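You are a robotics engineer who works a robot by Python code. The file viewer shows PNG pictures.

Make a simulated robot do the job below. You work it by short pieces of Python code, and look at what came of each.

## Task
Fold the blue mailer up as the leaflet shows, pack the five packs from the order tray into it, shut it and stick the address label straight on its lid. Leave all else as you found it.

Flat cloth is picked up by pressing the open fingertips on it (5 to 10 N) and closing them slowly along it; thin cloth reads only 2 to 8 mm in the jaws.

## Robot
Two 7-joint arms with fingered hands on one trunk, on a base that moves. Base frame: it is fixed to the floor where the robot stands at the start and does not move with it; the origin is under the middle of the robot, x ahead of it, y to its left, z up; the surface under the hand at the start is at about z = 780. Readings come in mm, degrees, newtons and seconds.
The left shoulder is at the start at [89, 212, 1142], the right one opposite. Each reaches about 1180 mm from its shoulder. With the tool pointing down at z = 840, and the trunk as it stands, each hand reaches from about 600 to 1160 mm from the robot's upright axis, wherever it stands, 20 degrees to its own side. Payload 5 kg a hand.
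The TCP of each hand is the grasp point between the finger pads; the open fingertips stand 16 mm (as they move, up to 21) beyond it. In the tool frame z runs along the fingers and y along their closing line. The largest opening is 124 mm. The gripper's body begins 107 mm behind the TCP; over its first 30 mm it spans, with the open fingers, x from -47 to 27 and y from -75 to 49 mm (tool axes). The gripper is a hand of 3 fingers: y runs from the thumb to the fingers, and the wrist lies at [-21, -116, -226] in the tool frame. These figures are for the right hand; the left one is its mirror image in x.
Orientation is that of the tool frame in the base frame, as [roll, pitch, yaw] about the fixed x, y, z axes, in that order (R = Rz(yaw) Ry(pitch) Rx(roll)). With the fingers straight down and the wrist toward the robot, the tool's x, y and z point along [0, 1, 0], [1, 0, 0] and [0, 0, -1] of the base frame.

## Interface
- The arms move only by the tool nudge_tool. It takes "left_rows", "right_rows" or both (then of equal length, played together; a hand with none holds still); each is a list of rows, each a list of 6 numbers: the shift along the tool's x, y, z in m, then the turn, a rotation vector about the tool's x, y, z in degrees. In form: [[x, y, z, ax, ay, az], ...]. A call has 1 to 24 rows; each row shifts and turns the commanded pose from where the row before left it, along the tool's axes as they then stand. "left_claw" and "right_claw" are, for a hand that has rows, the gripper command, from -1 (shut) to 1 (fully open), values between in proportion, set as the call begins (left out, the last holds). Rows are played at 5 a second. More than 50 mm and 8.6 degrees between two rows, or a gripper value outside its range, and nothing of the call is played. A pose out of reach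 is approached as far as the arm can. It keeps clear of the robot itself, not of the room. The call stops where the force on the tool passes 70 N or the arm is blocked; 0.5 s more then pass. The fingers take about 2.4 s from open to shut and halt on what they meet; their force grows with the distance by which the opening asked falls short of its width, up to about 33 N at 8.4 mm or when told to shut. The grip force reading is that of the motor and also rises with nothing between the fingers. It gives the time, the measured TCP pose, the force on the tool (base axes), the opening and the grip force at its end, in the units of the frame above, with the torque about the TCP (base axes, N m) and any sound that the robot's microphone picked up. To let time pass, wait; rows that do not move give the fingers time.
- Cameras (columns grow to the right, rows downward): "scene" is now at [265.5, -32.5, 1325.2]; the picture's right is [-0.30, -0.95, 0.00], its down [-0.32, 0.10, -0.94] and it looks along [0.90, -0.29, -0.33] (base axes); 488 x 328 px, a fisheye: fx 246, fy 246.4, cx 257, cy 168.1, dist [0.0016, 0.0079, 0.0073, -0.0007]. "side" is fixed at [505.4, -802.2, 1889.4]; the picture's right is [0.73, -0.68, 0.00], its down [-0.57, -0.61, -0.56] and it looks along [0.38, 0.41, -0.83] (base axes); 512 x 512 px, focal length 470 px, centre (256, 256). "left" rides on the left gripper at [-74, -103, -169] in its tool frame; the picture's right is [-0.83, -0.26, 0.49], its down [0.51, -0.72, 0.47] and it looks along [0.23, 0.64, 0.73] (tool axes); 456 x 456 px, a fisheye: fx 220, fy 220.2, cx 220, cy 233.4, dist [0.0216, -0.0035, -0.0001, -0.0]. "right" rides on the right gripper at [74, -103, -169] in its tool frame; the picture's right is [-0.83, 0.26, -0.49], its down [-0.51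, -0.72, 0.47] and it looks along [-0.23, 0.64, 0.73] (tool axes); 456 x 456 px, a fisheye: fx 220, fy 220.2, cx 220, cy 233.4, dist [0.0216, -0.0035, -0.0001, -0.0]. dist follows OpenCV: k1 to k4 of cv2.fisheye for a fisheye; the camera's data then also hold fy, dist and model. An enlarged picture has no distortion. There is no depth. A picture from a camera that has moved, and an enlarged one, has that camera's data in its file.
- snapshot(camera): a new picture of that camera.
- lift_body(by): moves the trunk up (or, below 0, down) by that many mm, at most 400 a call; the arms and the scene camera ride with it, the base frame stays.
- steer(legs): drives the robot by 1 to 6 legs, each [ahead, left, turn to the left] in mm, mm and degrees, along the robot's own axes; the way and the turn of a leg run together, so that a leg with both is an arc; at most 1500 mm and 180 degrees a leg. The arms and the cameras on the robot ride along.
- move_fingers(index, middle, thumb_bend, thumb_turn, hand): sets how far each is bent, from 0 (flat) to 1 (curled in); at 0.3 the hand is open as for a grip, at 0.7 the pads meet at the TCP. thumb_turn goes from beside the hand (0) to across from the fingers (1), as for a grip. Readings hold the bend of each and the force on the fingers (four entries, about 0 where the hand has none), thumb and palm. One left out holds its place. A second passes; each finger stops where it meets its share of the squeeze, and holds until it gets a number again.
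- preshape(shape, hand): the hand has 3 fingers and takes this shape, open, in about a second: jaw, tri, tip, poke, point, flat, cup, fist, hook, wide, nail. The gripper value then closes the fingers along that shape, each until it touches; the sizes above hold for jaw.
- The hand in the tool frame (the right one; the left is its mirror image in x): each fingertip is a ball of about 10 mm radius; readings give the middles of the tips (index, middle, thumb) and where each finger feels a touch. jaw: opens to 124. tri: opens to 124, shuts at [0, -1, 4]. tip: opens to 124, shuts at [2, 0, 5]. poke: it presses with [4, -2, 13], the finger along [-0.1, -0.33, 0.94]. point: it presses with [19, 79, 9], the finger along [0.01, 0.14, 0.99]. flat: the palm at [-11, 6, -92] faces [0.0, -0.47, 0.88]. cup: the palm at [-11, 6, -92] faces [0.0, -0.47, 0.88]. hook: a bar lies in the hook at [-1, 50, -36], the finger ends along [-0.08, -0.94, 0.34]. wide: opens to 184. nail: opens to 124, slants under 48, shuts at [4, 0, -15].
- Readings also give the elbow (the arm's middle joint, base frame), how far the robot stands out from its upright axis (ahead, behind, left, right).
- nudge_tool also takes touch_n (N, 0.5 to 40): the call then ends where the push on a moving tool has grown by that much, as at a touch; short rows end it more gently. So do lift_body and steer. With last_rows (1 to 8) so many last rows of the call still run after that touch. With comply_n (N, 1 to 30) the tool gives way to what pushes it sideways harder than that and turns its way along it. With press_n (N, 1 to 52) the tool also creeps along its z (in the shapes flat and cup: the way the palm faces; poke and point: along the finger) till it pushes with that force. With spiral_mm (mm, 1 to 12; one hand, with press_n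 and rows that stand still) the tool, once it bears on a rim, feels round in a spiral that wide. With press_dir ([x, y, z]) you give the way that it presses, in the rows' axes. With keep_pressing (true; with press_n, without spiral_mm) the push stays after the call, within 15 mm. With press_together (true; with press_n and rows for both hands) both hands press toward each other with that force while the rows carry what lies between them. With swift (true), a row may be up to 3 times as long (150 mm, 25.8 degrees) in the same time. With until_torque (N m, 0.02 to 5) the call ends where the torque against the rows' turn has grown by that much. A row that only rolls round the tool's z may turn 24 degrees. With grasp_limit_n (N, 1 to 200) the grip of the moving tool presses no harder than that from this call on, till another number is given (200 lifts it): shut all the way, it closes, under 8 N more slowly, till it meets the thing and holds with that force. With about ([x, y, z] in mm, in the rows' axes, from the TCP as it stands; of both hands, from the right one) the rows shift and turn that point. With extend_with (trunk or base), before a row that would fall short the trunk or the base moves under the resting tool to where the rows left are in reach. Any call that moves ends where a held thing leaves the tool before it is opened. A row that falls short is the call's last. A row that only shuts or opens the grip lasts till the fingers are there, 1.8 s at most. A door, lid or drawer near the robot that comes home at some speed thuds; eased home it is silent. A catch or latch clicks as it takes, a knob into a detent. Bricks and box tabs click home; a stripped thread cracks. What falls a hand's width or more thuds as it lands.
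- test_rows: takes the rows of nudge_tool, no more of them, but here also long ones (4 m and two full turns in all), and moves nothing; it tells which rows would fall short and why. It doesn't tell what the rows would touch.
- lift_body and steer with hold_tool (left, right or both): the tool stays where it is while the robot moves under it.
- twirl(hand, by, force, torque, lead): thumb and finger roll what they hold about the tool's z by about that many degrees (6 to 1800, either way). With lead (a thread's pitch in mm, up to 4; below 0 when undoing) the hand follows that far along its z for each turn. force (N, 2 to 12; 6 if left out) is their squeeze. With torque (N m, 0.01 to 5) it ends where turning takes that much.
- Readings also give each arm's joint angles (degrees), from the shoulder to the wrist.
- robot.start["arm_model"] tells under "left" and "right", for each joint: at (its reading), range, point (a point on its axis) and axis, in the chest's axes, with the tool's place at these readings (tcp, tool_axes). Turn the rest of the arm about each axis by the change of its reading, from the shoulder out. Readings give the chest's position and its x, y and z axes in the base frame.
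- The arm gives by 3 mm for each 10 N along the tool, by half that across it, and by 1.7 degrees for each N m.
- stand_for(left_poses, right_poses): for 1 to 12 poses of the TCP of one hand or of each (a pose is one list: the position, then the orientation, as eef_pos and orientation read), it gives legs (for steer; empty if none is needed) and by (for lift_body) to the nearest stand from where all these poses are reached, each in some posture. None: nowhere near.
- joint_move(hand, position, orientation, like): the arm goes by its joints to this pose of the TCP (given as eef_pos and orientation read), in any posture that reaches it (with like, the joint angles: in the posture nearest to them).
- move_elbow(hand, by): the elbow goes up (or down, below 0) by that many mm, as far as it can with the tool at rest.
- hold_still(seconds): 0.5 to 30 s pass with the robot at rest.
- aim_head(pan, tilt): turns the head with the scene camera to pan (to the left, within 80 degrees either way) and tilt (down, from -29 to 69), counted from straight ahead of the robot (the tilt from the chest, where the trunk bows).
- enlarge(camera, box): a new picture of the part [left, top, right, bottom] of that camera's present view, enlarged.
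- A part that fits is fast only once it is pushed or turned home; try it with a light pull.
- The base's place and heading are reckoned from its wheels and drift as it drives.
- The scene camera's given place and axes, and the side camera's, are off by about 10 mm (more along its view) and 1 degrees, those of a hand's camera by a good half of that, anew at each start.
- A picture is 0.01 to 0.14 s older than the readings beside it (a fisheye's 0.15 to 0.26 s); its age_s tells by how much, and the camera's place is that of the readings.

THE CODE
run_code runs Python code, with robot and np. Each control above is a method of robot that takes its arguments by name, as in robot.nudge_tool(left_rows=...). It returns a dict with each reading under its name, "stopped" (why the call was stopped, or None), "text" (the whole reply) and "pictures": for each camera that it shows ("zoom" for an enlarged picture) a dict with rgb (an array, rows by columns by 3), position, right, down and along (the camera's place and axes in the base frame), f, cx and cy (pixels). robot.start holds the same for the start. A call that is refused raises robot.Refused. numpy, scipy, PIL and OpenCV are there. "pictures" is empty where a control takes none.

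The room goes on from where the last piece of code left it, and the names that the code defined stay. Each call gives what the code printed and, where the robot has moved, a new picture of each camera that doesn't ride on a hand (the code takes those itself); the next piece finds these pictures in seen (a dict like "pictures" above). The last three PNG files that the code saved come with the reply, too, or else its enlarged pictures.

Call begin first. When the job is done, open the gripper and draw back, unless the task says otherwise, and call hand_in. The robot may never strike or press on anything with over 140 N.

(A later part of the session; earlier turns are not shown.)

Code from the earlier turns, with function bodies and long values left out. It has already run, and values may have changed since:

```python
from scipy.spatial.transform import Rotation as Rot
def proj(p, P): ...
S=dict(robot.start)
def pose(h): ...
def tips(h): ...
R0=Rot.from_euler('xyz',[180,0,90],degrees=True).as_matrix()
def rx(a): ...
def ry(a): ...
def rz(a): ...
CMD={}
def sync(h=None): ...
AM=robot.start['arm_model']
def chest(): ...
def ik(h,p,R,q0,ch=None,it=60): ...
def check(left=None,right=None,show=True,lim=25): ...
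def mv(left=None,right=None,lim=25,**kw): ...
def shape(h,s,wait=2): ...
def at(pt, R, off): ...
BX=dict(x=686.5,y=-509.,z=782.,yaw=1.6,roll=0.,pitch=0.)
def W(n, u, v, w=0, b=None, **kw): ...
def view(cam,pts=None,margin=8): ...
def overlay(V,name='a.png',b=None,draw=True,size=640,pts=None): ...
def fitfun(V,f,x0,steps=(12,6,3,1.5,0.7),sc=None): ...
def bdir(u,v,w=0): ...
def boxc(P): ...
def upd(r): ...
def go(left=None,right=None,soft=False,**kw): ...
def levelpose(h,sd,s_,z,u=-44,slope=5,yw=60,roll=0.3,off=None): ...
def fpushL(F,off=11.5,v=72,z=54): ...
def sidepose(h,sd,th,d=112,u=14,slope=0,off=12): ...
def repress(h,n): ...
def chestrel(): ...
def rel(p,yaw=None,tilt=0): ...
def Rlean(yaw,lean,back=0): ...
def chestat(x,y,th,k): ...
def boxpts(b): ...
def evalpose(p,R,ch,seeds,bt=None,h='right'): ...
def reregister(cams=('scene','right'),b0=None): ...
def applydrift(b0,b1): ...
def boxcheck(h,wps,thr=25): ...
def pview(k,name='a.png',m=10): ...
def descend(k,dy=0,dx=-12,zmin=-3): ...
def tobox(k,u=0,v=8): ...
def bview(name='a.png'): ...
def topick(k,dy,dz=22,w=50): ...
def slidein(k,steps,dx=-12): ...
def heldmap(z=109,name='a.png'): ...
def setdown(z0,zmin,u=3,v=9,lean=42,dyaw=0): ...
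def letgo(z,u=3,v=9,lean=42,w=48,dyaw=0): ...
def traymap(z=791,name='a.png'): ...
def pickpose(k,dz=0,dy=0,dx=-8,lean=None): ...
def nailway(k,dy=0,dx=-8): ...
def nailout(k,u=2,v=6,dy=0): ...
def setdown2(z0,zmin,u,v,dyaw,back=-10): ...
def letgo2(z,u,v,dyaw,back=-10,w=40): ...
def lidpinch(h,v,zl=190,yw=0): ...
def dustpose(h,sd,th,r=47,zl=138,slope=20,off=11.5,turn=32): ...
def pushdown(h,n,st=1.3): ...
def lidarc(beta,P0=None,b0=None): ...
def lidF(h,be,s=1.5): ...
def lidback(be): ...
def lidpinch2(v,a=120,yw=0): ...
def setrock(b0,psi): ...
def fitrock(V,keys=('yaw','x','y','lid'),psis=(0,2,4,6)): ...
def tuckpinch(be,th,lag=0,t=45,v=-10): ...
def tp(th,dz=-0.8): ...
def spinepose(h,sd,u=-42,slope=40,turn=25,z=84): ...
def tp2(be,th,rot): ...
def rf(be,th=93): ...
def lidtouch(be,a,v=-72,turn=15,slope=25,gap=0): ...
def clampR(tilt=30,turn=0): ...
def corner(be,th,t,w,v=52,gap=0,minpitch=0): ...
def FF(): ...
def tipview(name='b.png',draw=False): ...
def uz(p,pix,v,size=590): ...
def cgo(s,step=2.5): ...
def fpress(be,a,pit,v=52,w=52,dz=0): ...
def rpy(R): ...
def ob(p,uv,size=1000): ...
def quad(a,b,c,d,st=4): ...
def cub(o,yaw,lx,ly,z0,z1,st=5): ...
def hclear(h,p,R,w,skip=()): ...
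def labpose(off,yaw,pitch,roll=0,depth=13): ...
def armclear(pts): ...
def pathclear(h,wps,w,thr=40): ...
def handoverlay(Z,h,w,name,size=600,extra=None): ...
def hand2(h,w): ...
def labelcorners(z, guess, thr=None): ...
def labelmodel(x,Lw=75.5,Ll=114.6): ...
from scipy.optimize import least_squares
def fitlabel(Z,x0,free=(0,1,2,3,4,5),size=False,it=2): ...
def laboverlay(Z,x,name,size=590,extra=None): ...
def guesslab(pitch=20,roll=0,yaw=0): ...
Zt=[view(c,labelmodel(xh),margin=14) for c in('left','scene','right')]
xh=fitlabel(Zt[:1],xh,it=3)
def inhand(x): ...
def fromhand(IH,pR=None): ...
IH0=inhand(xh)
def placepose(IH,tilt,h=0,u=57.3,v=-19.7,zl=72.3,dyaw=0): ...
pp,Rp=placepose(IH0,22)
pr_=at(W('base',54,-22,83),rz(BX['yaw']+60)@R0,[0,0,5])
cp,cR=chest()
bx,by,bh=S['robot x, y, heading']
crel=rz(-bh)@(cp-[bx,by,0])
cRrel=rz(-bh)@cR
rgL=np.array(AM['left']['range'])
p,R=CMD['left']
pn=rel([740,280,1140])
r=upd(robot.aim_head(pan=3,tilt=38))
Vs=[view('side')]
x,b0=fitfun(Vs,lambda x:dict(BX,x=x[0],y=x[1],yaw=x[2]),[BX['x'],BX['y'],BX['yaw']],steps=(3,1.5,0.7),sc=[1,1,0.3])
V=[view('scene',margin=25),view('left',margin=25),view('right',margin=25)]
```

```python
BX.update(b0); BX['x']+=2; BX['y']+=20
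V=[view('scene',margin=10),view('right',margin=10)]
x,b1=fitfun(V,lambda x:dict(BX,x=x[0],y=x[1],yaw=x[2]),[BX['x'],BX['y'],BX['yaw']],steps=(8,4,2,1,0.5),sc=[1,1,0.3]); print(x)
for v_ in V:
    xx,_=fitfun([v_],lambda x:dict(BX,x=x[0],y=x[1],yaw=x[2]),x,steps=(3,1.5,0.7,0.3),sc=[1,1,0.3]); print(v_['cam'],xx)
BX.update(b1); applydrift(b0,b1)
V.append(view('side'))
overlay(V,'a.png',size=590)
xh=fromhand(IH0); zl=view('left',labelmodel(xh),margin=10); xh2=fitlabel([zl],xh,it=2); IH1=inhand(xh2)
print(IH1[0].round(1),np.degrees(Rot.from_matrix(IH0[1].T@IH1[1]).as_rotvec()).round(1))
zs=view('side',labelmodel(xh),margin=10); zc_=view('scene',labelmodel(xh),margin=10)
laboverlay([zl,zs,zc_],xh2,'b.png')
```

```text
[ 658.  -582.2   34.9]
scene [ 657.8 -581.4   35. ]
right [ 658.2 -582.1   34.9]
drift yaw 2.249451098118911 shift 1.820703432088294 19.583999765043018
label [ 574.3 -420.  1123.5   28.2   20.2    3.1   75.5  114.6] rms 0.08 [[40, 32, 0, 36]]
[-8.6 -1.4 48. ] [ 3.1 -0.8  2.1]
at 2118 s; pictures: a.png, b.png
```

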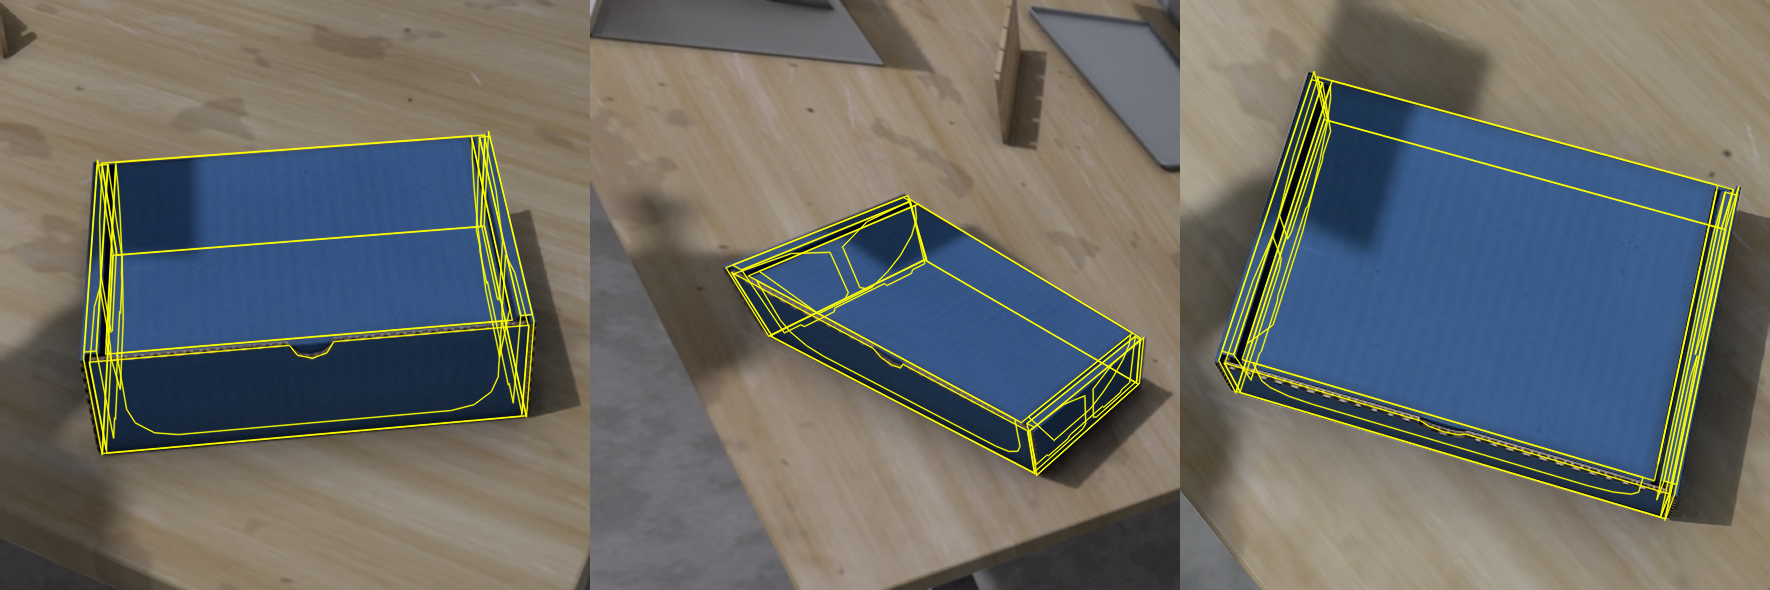

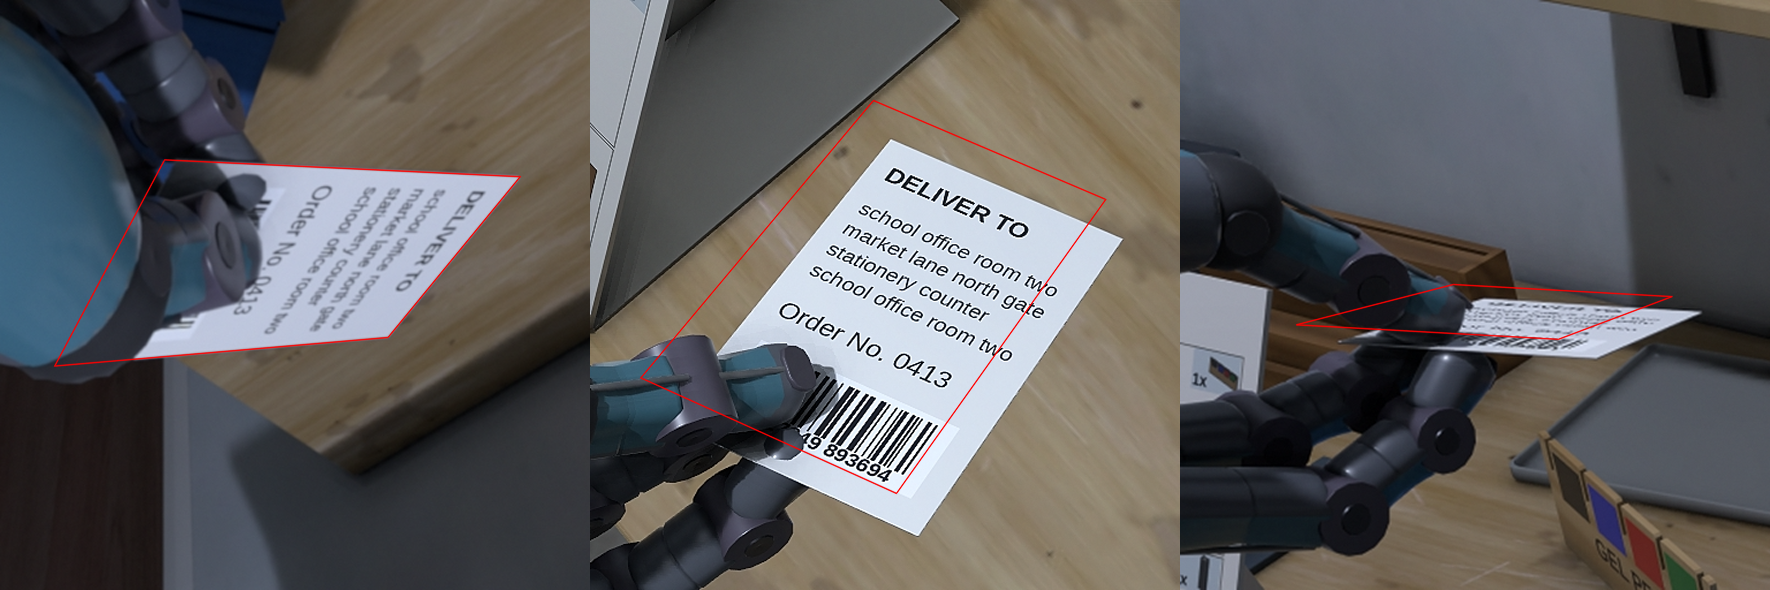

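```python
def fitpts(obs,x0,free=(0,1,2,3,4,5),size=590):
    x=np.array(x0,float); free=list(free)
    def f(y):
        xx=x.copy(); xx[free]=y; M=labelmodel(xx,xx[6],xx[7]); out=[]
        for z,i,uv in obs:
            s=z['rgb'].shape[0]/size; out.append((proj(z,M[i:i+1])[0]-((np.array(uv)+0.5)*s-0.5))*np.linalg.norm(M[i]-z['position'])/z['f'])
        return np.concatenate(out)
    r=least_squares(f,x[free]); x[free]=r.x; print('pts',x.round(1),np.abs(r.fun).max().round(1)); return x
obs=[(zs,0,(301,139)),(zs,1,(534,239)),(zs,2,(329,536)),(zc_,1,(522,312)),(zc_,2,(420,358)),(zc_,3,(158,343)),(zl,0,(520,177)),(zl,1,(389,337))]
x3=fitpts(obs,xh2,free=range(8))
x3=fitlabel([zl,zs,zc_],x3,size=True,it=3)
laboverlay([zl,zs,zc_],x3,'b.png')
IH=inhand(x3); LW,LL=x3[6:8]; print(IH[0].round(1))
```

```text
pts [ 575.5 -429.9 1118.8   30.8   20.7    4.7   75.7  122. ] 7.4
label [ 578.9 -427.  1116.3   28.4   20.6    2.1   76.7  131.3] rms 0.8 [[40, 29, 0, 31], [0, 37, 26, 30], [40, 39, 23, 8]]
[-2.   3.4 55.6]
at 2118 s; pictures: b.png
```

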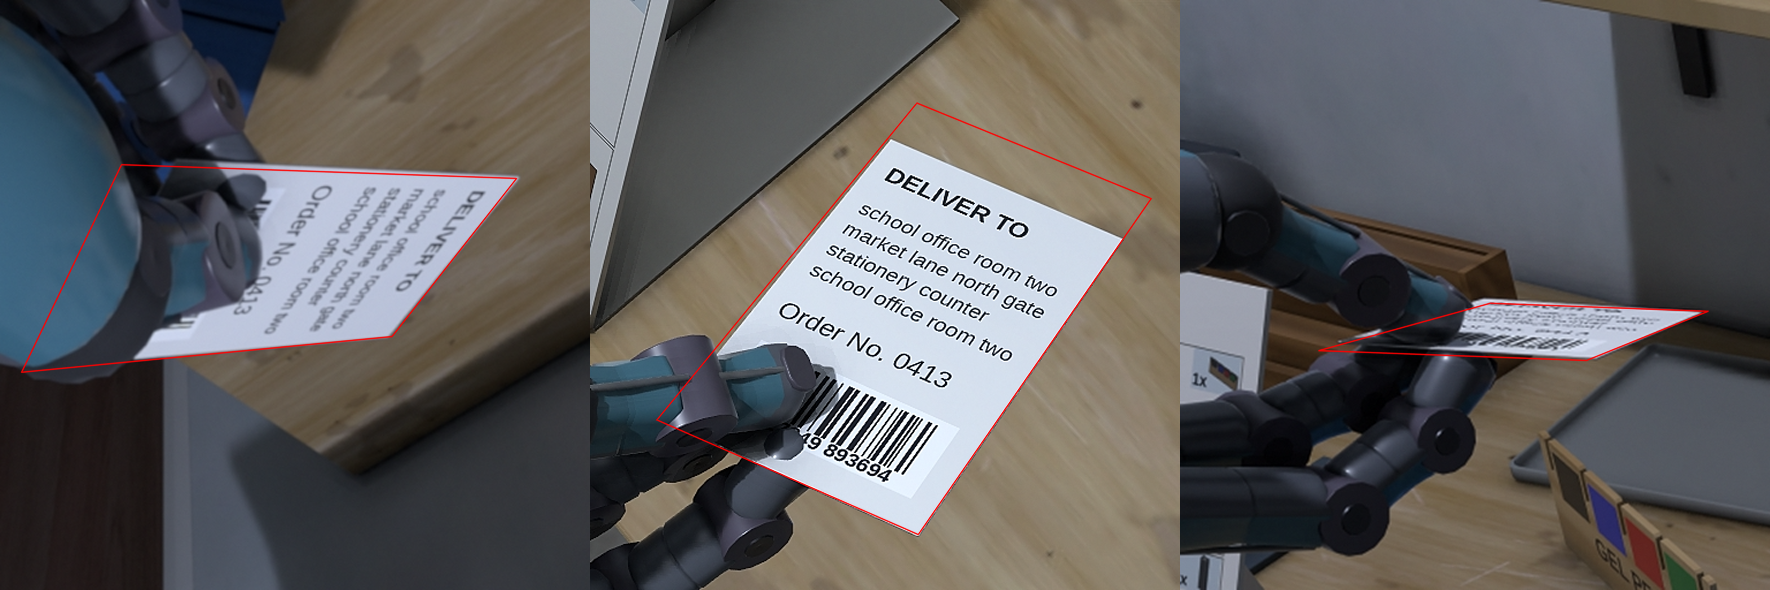

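```python
x3=fitpts([o for o in obs if o[0] is not zs],np.r_[xh2[:6],76.2,114.3],free=range(6))
x3=fitlabel([zl,zc_],x3,it=2); IH=inhand(x3); print(IH[0].round(1))
pp,Rp=placepose(IH,23,h=30)
wl=[(pp+[-20,0,130],Rp),(pp,Rp)]
print(check(left=wl))
def fingerclear(p,R,w=0):
    P,r,nm=hand2('left',w); C=boxc(p+P@R.T); d=np.linalg.norm(np.maximum(np.abs(C-[0,0,36])-[71.3,109,36.5],0),axis=1)-r; i=d.argmin(); return round(d[i],1),nm[i],C[i].round(0)
print(fingerclear(pp,Rp),fingerclear(*placepose(IH,23)),fingerclear(*placepose(IH,26)))
mv(left=wl,step=15,quiet=True); upd(robot.hold_still(seconds=1))
xh=fromhand(IH); xh[6:]=76.2,114.3
Zl=[view(c,labelmodel(xh),margin=10) for c in('left','side','scene','right')]
laboverlay(Zl[:3],xh,'b.png'); print(S['left_finger forces'],S['left_joint angles'])
```

```text
pts [ 584.1 -422.8 1113.9   28.3   19.8    3.1   76.2  114.3] 1.0
label [ 584.2 -422.9 1113.8   27.7   19.9    2.3   76.2  114.3] rms 0.55 [[40, 34, 0, 38], [40, 40, 26, 10]]
[-6.6  3.8 61. ]
check: every row is in reach {} {'left': (array([ 100.,   47.,  -87.,  117., -125.,   65.,   54.]), 0, array([ 120., -337., 1164.]))}
True
(np.float64(42.5), 'middle', array([-86.,  10., 126.])) (np.float64(14.7), 'middle', array([-71.,   1., 100.])) (np.float64(20.7), 'middle', array([-85.,  10., 103.]))
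[5.8, 5.5, 0.1, 0.0, 11.3, 0.1] [98.9, 47.3, -85.8, 117.0, -125.0, 66.0, 53.6]
at 2124 s; pictures: scene, side, b.png
```

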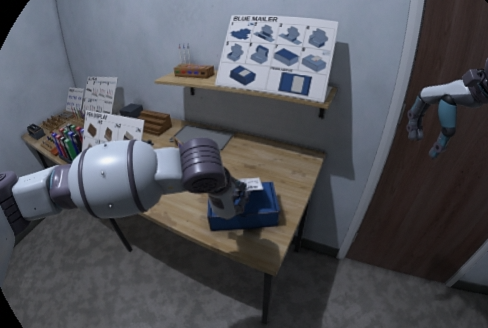

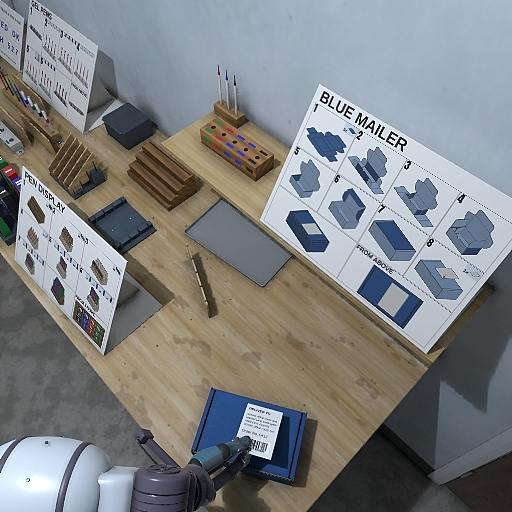

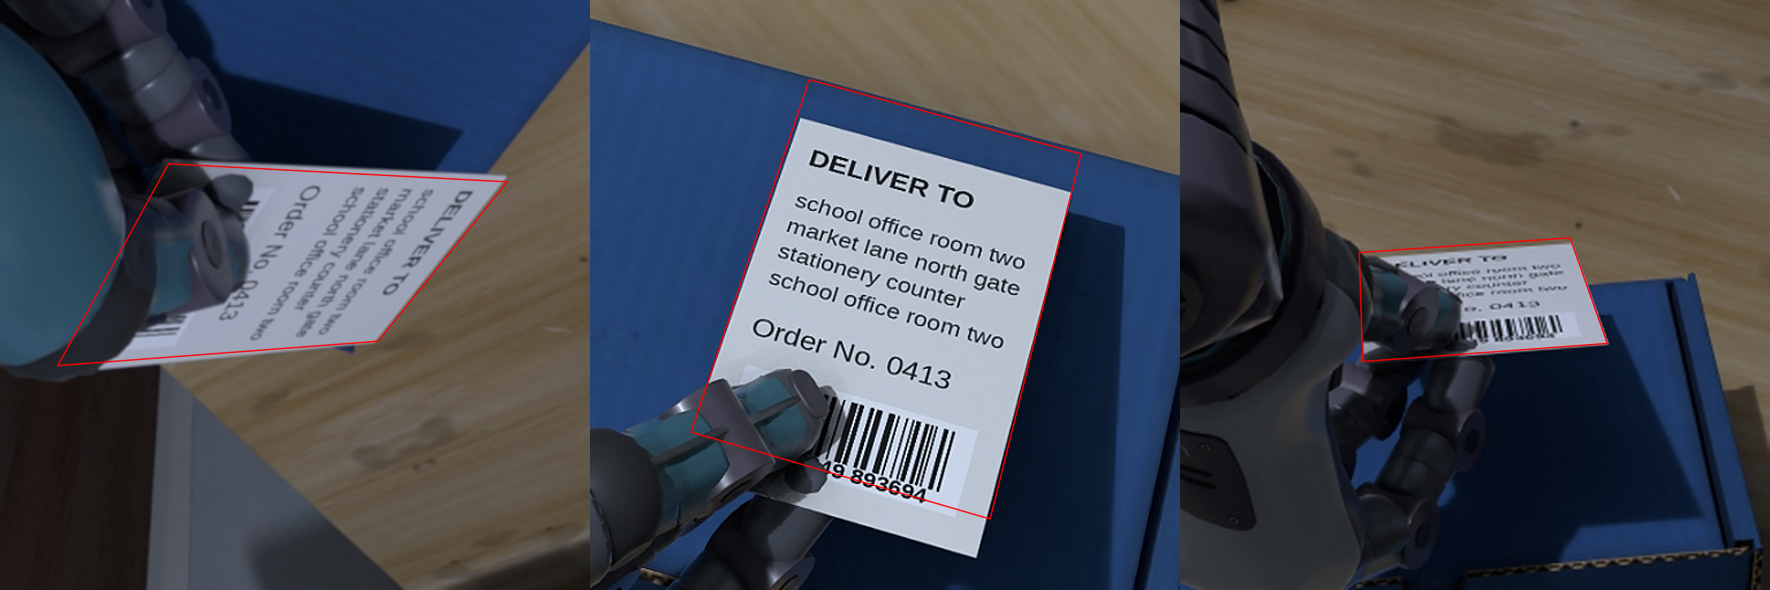

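```python
RL=rz(xh[3])@ry(xh[4]); x4=xh.copy(); x4[:3]-=RL@[10.5,0,0]
x4=fitlabel(Zl[1:],x4,it=3)
x5=fitlabel(Zl[1:],x4,size=True,it=2)
x6=fitlabel(Zl,x4,it=2)
for x in (x4,x5,x6): print(boxc(labelmodel(x,x[6],x[7])).round(1).tolist(),round(x[3]-BX['yaw'],1))
laboverlay(Zl[1:],x4,'b.png'); laboverlay(Zl[:1],x4,'a.png')
```

```text
label [ 662.9 -602.3  916.5   34.3   24.3   -0.6   76.2  114.3] rms 0.81 [[40, 40, 24, 31], [29, 40, 24, 0], [39, 40, 22, 18]]
label [ 663.  -602.8  916.9   34.4   24.     0.2   74.6  113. ] rms 0.67 [[40, 40, 25, 31], [30, 40, 25, 0], [39, 40, 23, 18]]
label [ 663.6 -601.2  915.1   34.4   23.9   -0.8   76.2  114.3] rms 1.65 [[35, 31, 0, 33], [40, 40, 24, 31], [29, 40, 24, 0], [39, 40, 23, 18]]
[[44.8, 18.2, 110.7], [44.4, -58.0, 111.4], [-59.8, -56.9, 158.3], [-59.4, 19.3, 157.6]] -0.6
[[44.3, 17.1, 112.1], [43.6, -57.6, 111.8], [-59.6, -56.7, 157.7], [-58.9, 17.9, 158.0]] -0.5
[[46.1, 18.8, 109.5], [45.8, -57.4, 110.5], [-58.7, -56.5, 156.8], [-58.4, 19.7, 155.8]] -0.5
at 2124 s; pictures: b.png, a.png
```

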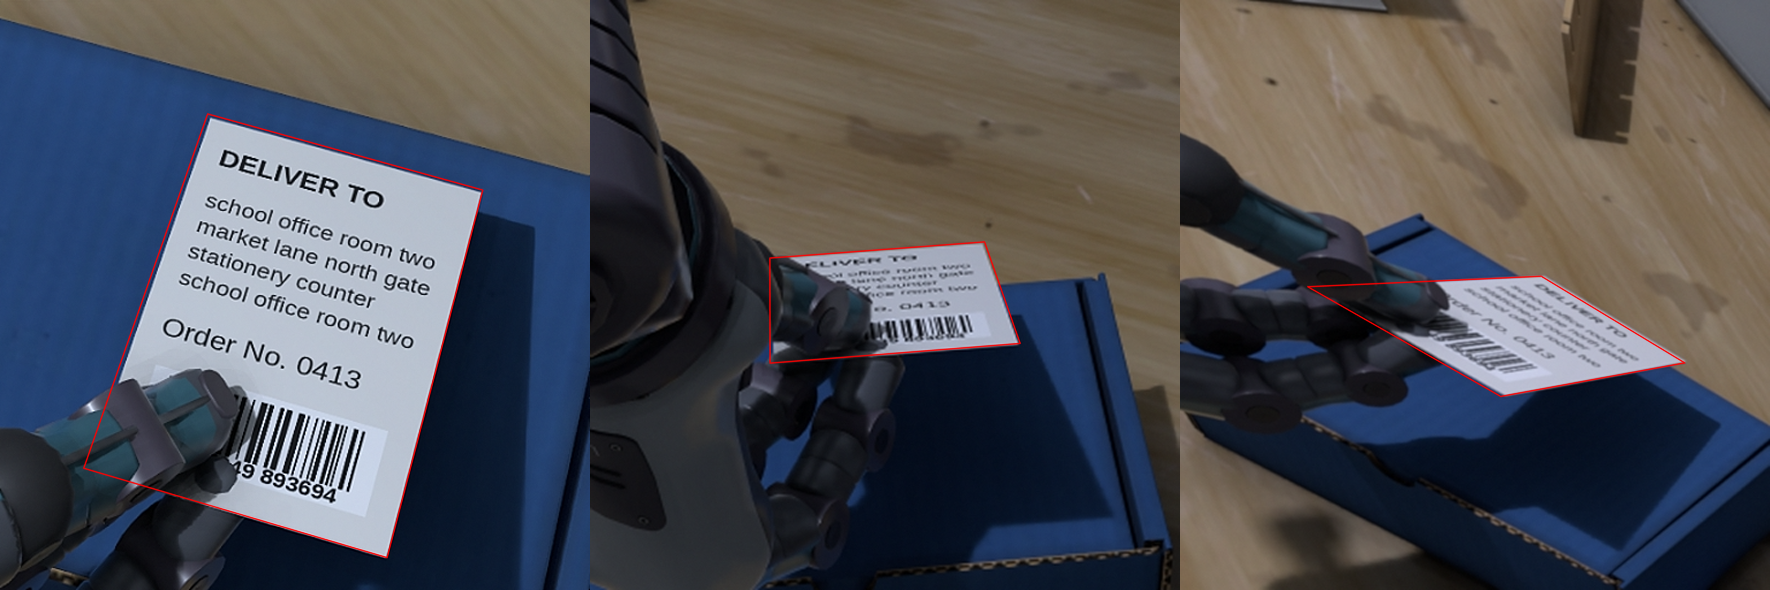

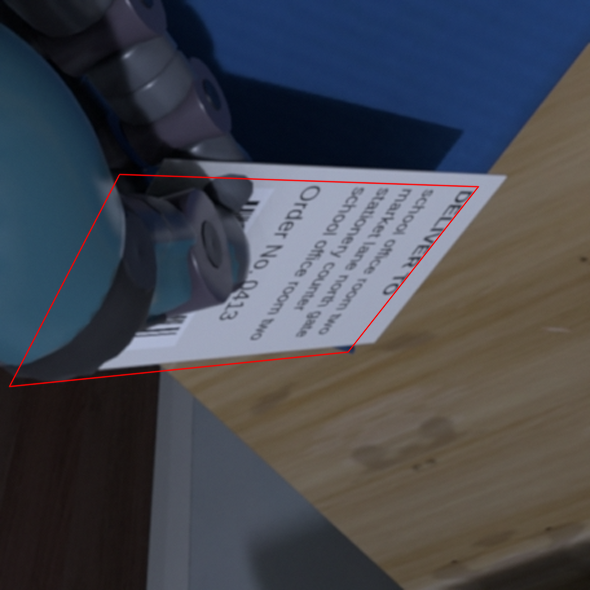

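```python
xL=x5.copy(); LW,LL=74.8,113.2; xL[6:]=LW,LL
def labtarget(tilt,h,u=56.6,v=-19.7,zl=73):
    RL=rz(BX['yaw'])@ry(tilt); return W('base',u,v,zl+h)-RL@[LL/2,0,0],RL
def movelab(xcur,tgt,**kw):
    Rc_=rz(xcur[3])@ry(xcur[4])@rx(xcur[5]); D=tgt[1]@Rc_.T; p,R=CMD['left']
    pn=tgt[0]+D@(p-xcur[:3]); Rn=D@R; print('finger clearance',fingerclear(pn,Rn))
    r=go(left=(pn,Rn),quiet=True,still=3,**kw); y,pt,rl=Rot.from_matrix(tgt[1]).as_euler('ZYX',degrees=True); print(S['left_mean force'],r['stopped'])
    return np.r_[tgt[0],y,pt,rl,LW,LL]
xL=movelab(xL,labtarget(22,8),step=4,astep=1)
def meas(x,cams=('side','scene','right')):
    Z=[view(c,labelmodel(x),margin=9) for c in cams]; x=fitlabel(Z,x,it=3); print(boxc(labelmodel(x,x[6],x[7])).round(1).tolist(),'dyaw',round(x[3]-BX['yaw'],1)); laboverlay(Z,x,'b.png'); return x,Z
xL,Zl=meas(xL)
```

```text
finger clearance (np.float64(5.1), 'middle', array([-74.,   9.,  90.]))
[0.18, -0.2, -0.32] None
label [ 673.5 -596.2  884.3   34.9   22.1   -0.    74.8  113.2] rms 0.52 [[40, 40, 25, 32], [30, 40, 24, 7], [40, 40, 23, 20]]
[[57.2, 17.0, 81.0], [57.2, -57.8, 81.0], [-47.7, -57.7, 123.6], [-47.7, 17.1, 123.5]] dyaw -0.0
at 2126 s; pictures: scene, side, b.png
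```

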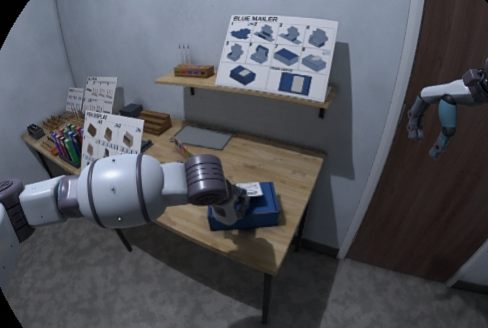

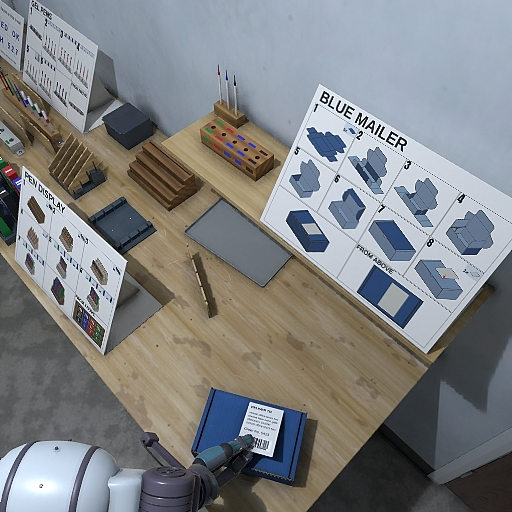

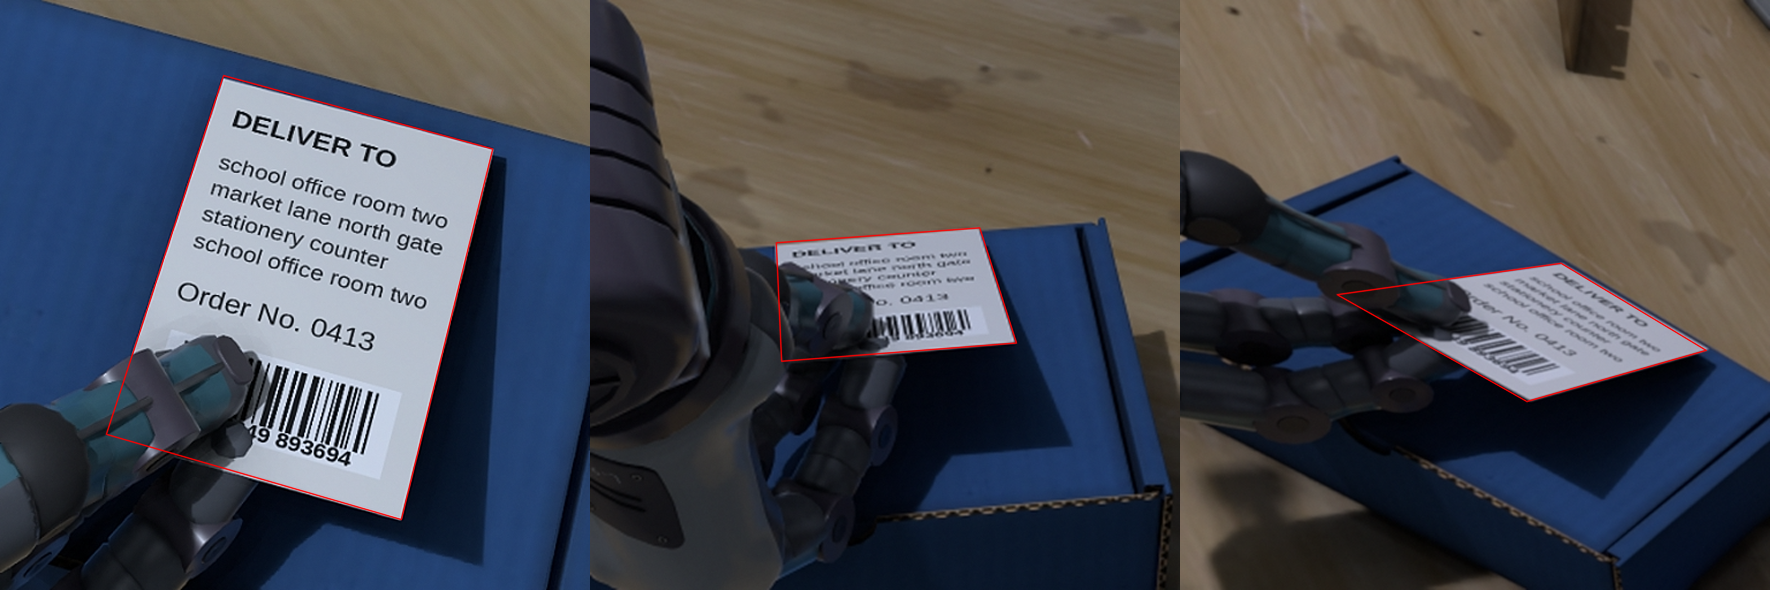

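```python
shape('right','poke',1)
PK=np.array([4,-2,13.])
ftp=np.array(S['right_fingertips']); print(ftp)
def poke(u,v,z,yaw=65): return at(W('base',u,v,z),rz(BX['yaw']+yaw)@R0,PK)
wr=[poke(60,-130,230),poke(53,-22,130),poke(53,-22,100)]
print(check(right=wr+[poke(53,-22,74)]))
mv(right=wr,step=15,quiet=True); print(boxc(tips('right')).round(0),S['right_joint angles'])
Zl=[view(c,np.vstack([labelmodel(xL),W('base',53,-22,125)]),margin=9) for c in('side','scene','right')]; laboverlay(Zl,xL,'b.png',extra=np.array([W('base',53,-22,100),tips('right')[0]]))
```

```text
right poke [[4.9, 2.0, 3.4], [-13.4, -3.7, -57.2], [7.9, -4.3, -50.0]]
[[  4.9   2.    3.4]
 [-13.4  -3.7 -57.2]
 [  7.9  -4.3 -50. ]]
check: every row is in reach {('both', 'hands'): (57, 'thumb', 'thumb')} {'right': (array([ 96.,  19., -76.,  67.,  90., -58., -35.]), 0, array([  582., -1084.,  1110.]))}
True
[[ 56. -17. 111.]
 [ 70. -30. 172.]
 [ 50. -22. 165.]] [97.8, 19.2, -75.8, 67.9, 90.9, -58.8, -33.7]
at 2138 s; pictures: scene, side, b.png
```

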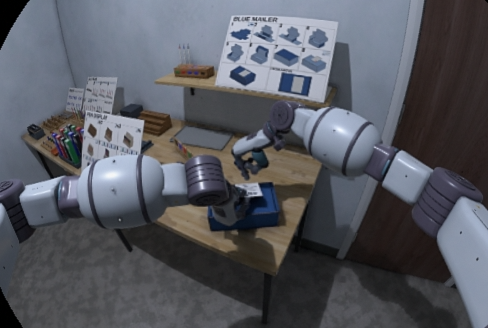

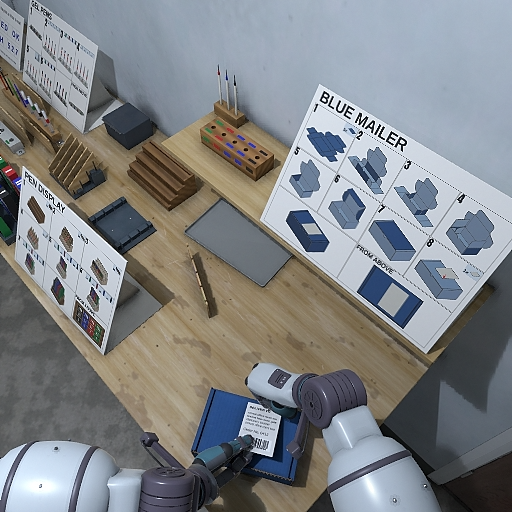

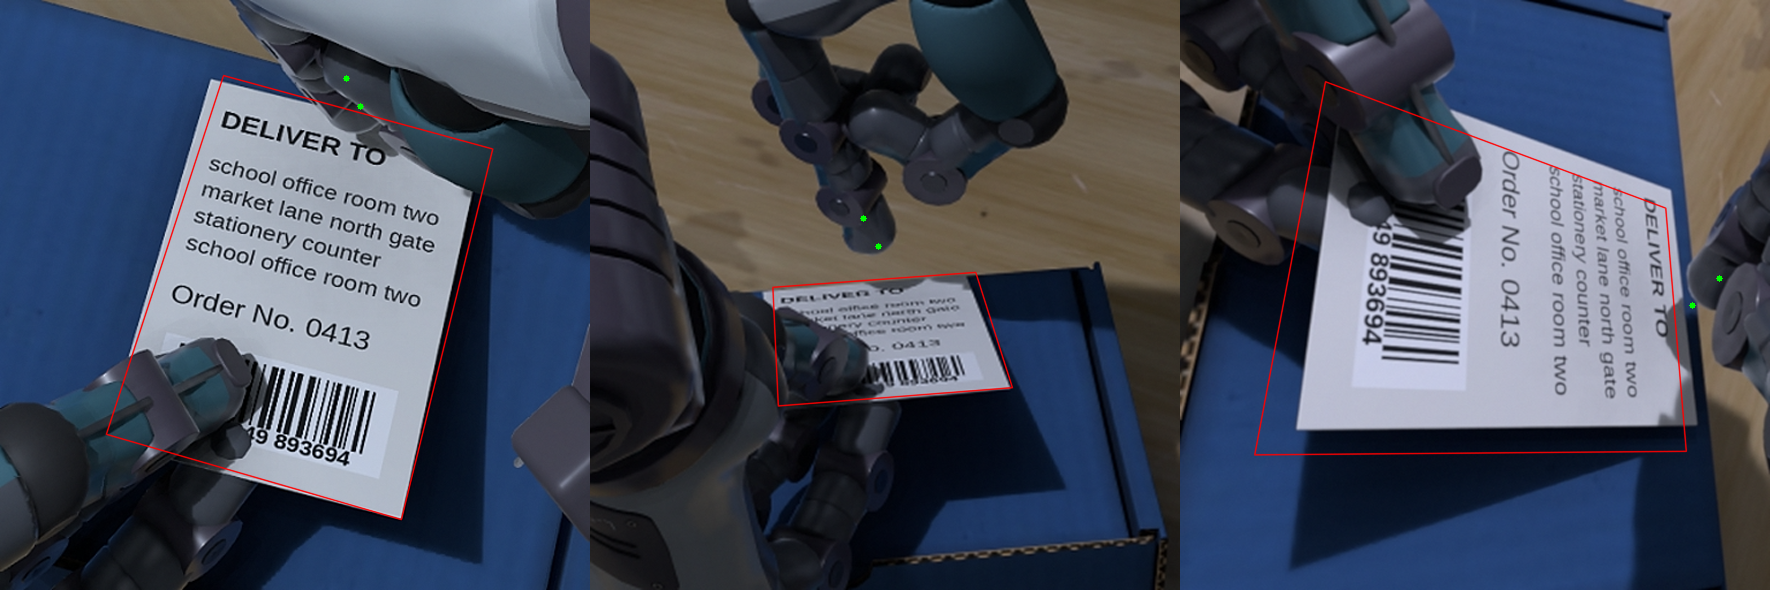

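```python
xg=xL.copy(); xg[3]+=1.5; xg[:3]+=bdir(0,1.8,0)
xL,Zl=meas(xg,cams=('side','scene'))
xL=movelab(xL,labtarget(25,1.0),step=2,astep=1)
xL,Zl=meas(xL,cams=('side','scene'))
z=view('right',np.vstack([labelmodel(xL),W('base',-75,10,70)]),margin=12); overlay([z],'a.png',size=800,draw=False)
```

```text
label [ 671.9 -595.3  882.6   36.4   23.2    1.3   74.8  113.2] rms 0.67 [[16, 37, 25, 32], [13, 40, 24, 0]]
[[55.2, 20.0, 79.1], [56.5, -54.8, 77.5], [-47.5, -57.5, 122.1], [-48.8, 17.3, 123.6]] dyaw 1.5
finger clearance (np.float64(4.1), 'middle', array([-73.,   9.,  90.]))
[0.19, 0.36, 0.29] None
label [ 673.6 -596.5  881.9   33.6   23.8   -1.    74.8  113.2] rms 0.23 [[14, 36, 26, 31], [21, 38, 25, 0]]
[[56.9, 15.6, 76.4], [55.8, -59.2, 77.6], [-47.7, -56.9, 123.3], [-46.6, 17.9, 122.1]] dyaw -1.3
at 2139 s; pictures: scene, side, b.png, a.png
```

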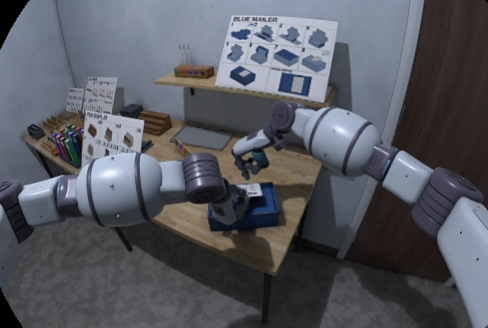

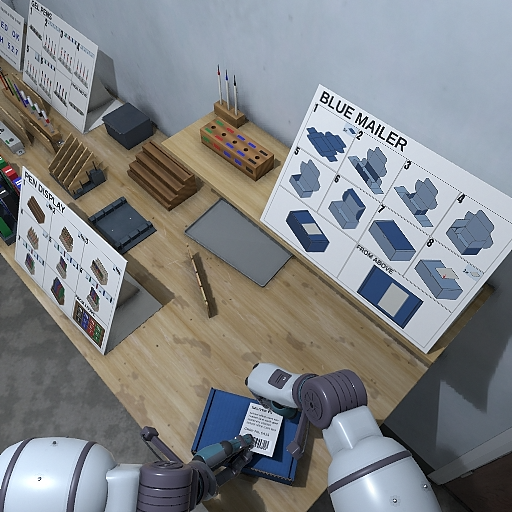

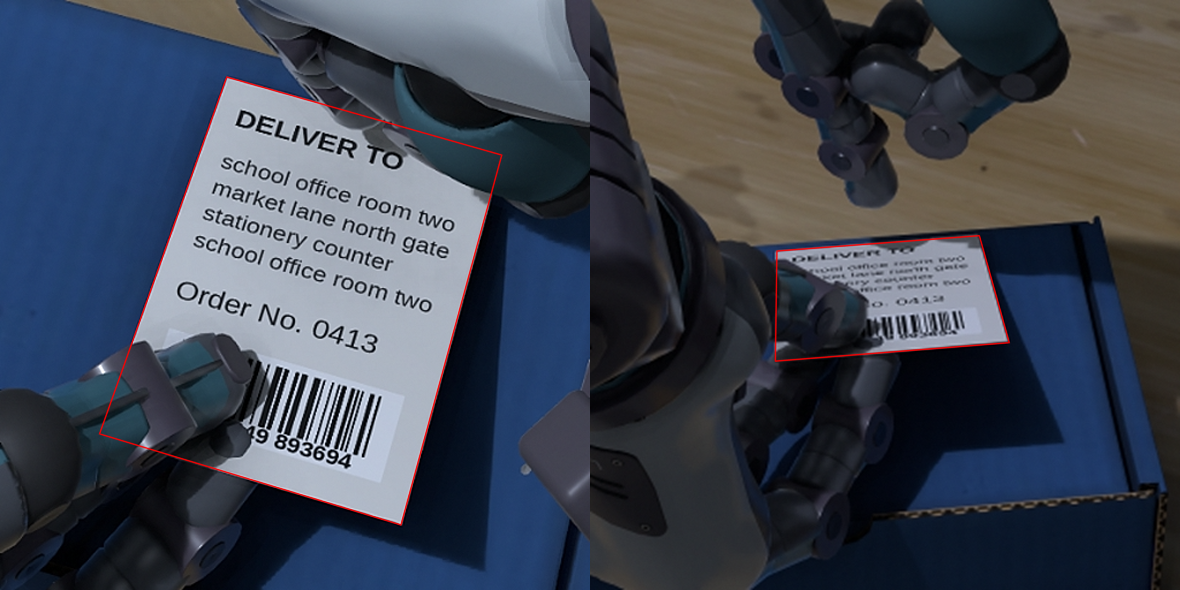

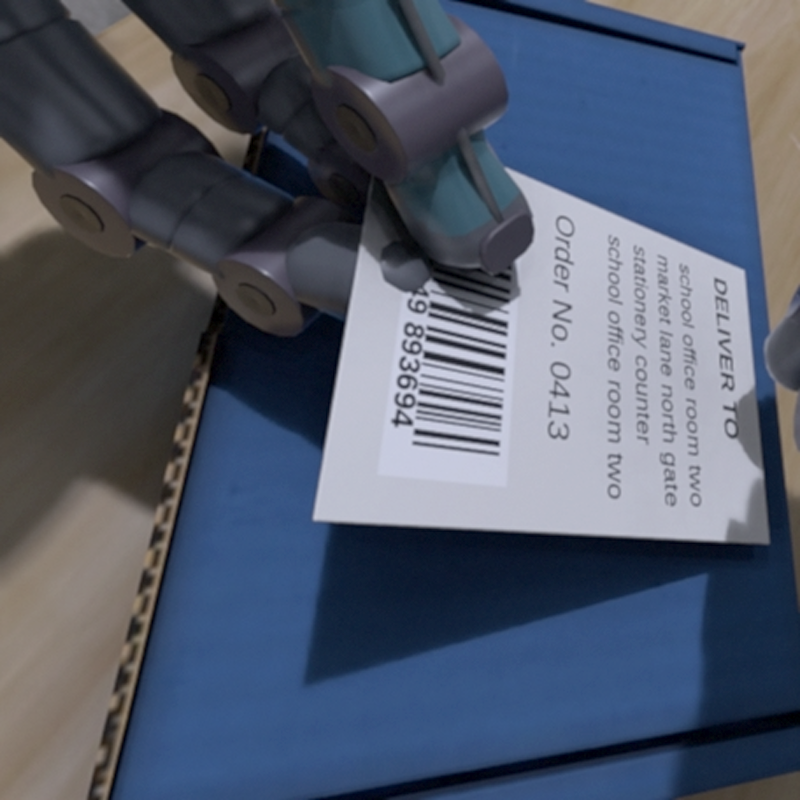

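```python
upd(robot.hold_still(seconds=0.6))
xL,Zl=meas(xL,cams=('side','scene'))
print(np.degrees(Rot.from_matrix(pose('left')[1]@CMD['left'][1].T).as_rotvec()).round(2),pose('left')[0]-CMD['left'][0])
xL=movelab(xL,labtarget(25.3,0.0),step=1.5,astep=0.6)
upd(robot.hold_still(seconds=0.6))
xL,Zl=meas(xL,cams=('side','scene'))
z=view('right',np.vstack([labelmodel(xL),W('base',-75,10,70)]),margin=12); overlay([z],'a.png',size=800,draw=False)
```

```text
label [ 673.5 -596.5  881.7   33.6   23.8   -1.    74.8  113.2] rms 0.23 [[13, 36, 26, 31], [22, 38, 25, 0]]
[[56.9, 15.6, 76.3], [55.7, -59.2, 77.5], [-47.8, -56.9, 123.1], [-46.7, 17.9, 122.0]] dyaw -1.3
[ 0.2 -0.2 -0.1] [-1.1 -0.3  0.6]
finger clearance (np.float64(4.1), 'middle', array([-72.,   9.,  90.]))
[-0.19, 0.06, 0.2] None
label [ 674.5 -595.1  879.3   34.9   25.5   -0.1   74.8  113.2] rms 0.22 [[14, 37, 26, 30], [23, 40, 25, 0]]
[[57.2, 17.4, 72.8], [57.3, -57.4, 72.9], [-44.8, -57.5, 121.7], [-44.9, 17.3, 121.6]] dyaw 0.0
at 2142 s; pictures: scene, side, b.png, a.png
```

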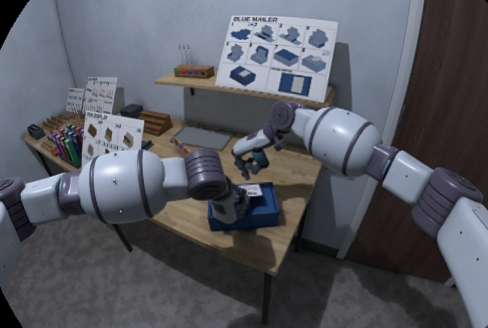

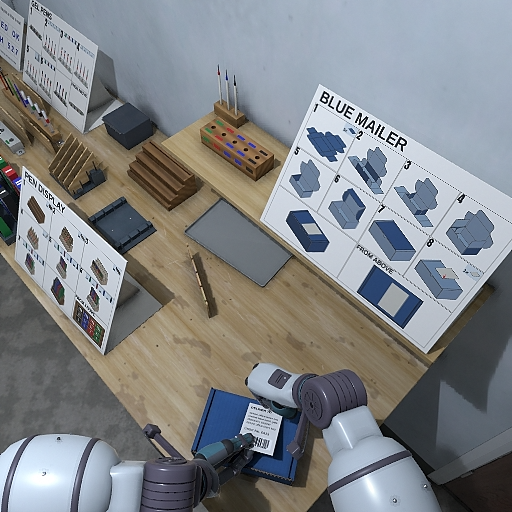

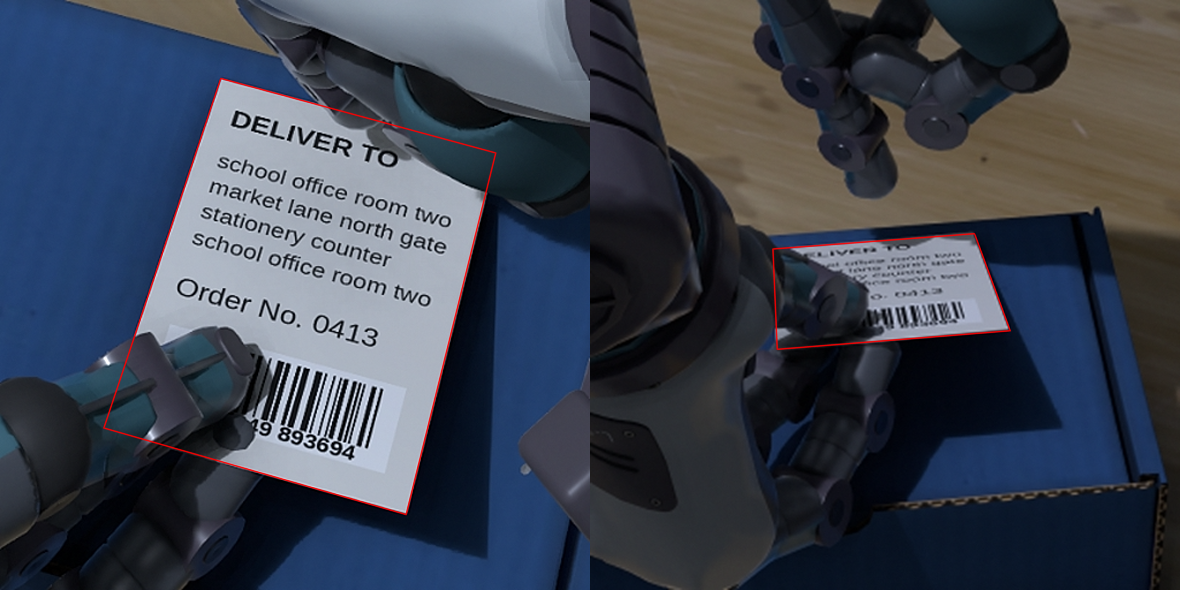

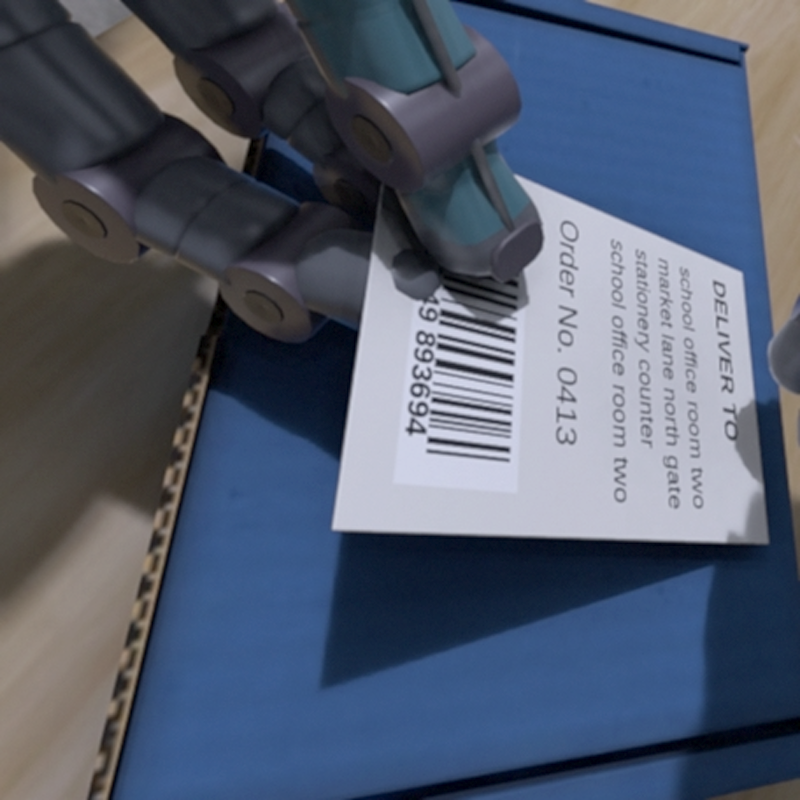

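```python
pR=poke(50,-23,88)
go(right=pR,step=4,still=2,quiet=True); print(boxc(tips('right'))[0].round(1),S['right_mean force'])
upd(robot.hold_still(seconds=0.5))
pts=[W('base',u,v,z) for u in(35,75) for v in(-45,5) for z in(70,115)]
Zf=[view(c,pts,margin=2) for c in('scene','left','right')]; laboverlay(Zf,xL,'b.png',extra=np.array([tips('right')[0]]))
```

```text
[ 51.1 -17.3 100.6] [0.03, -0.11, -0.59]
at 2144 s; pictures: scene, side, b.png
```

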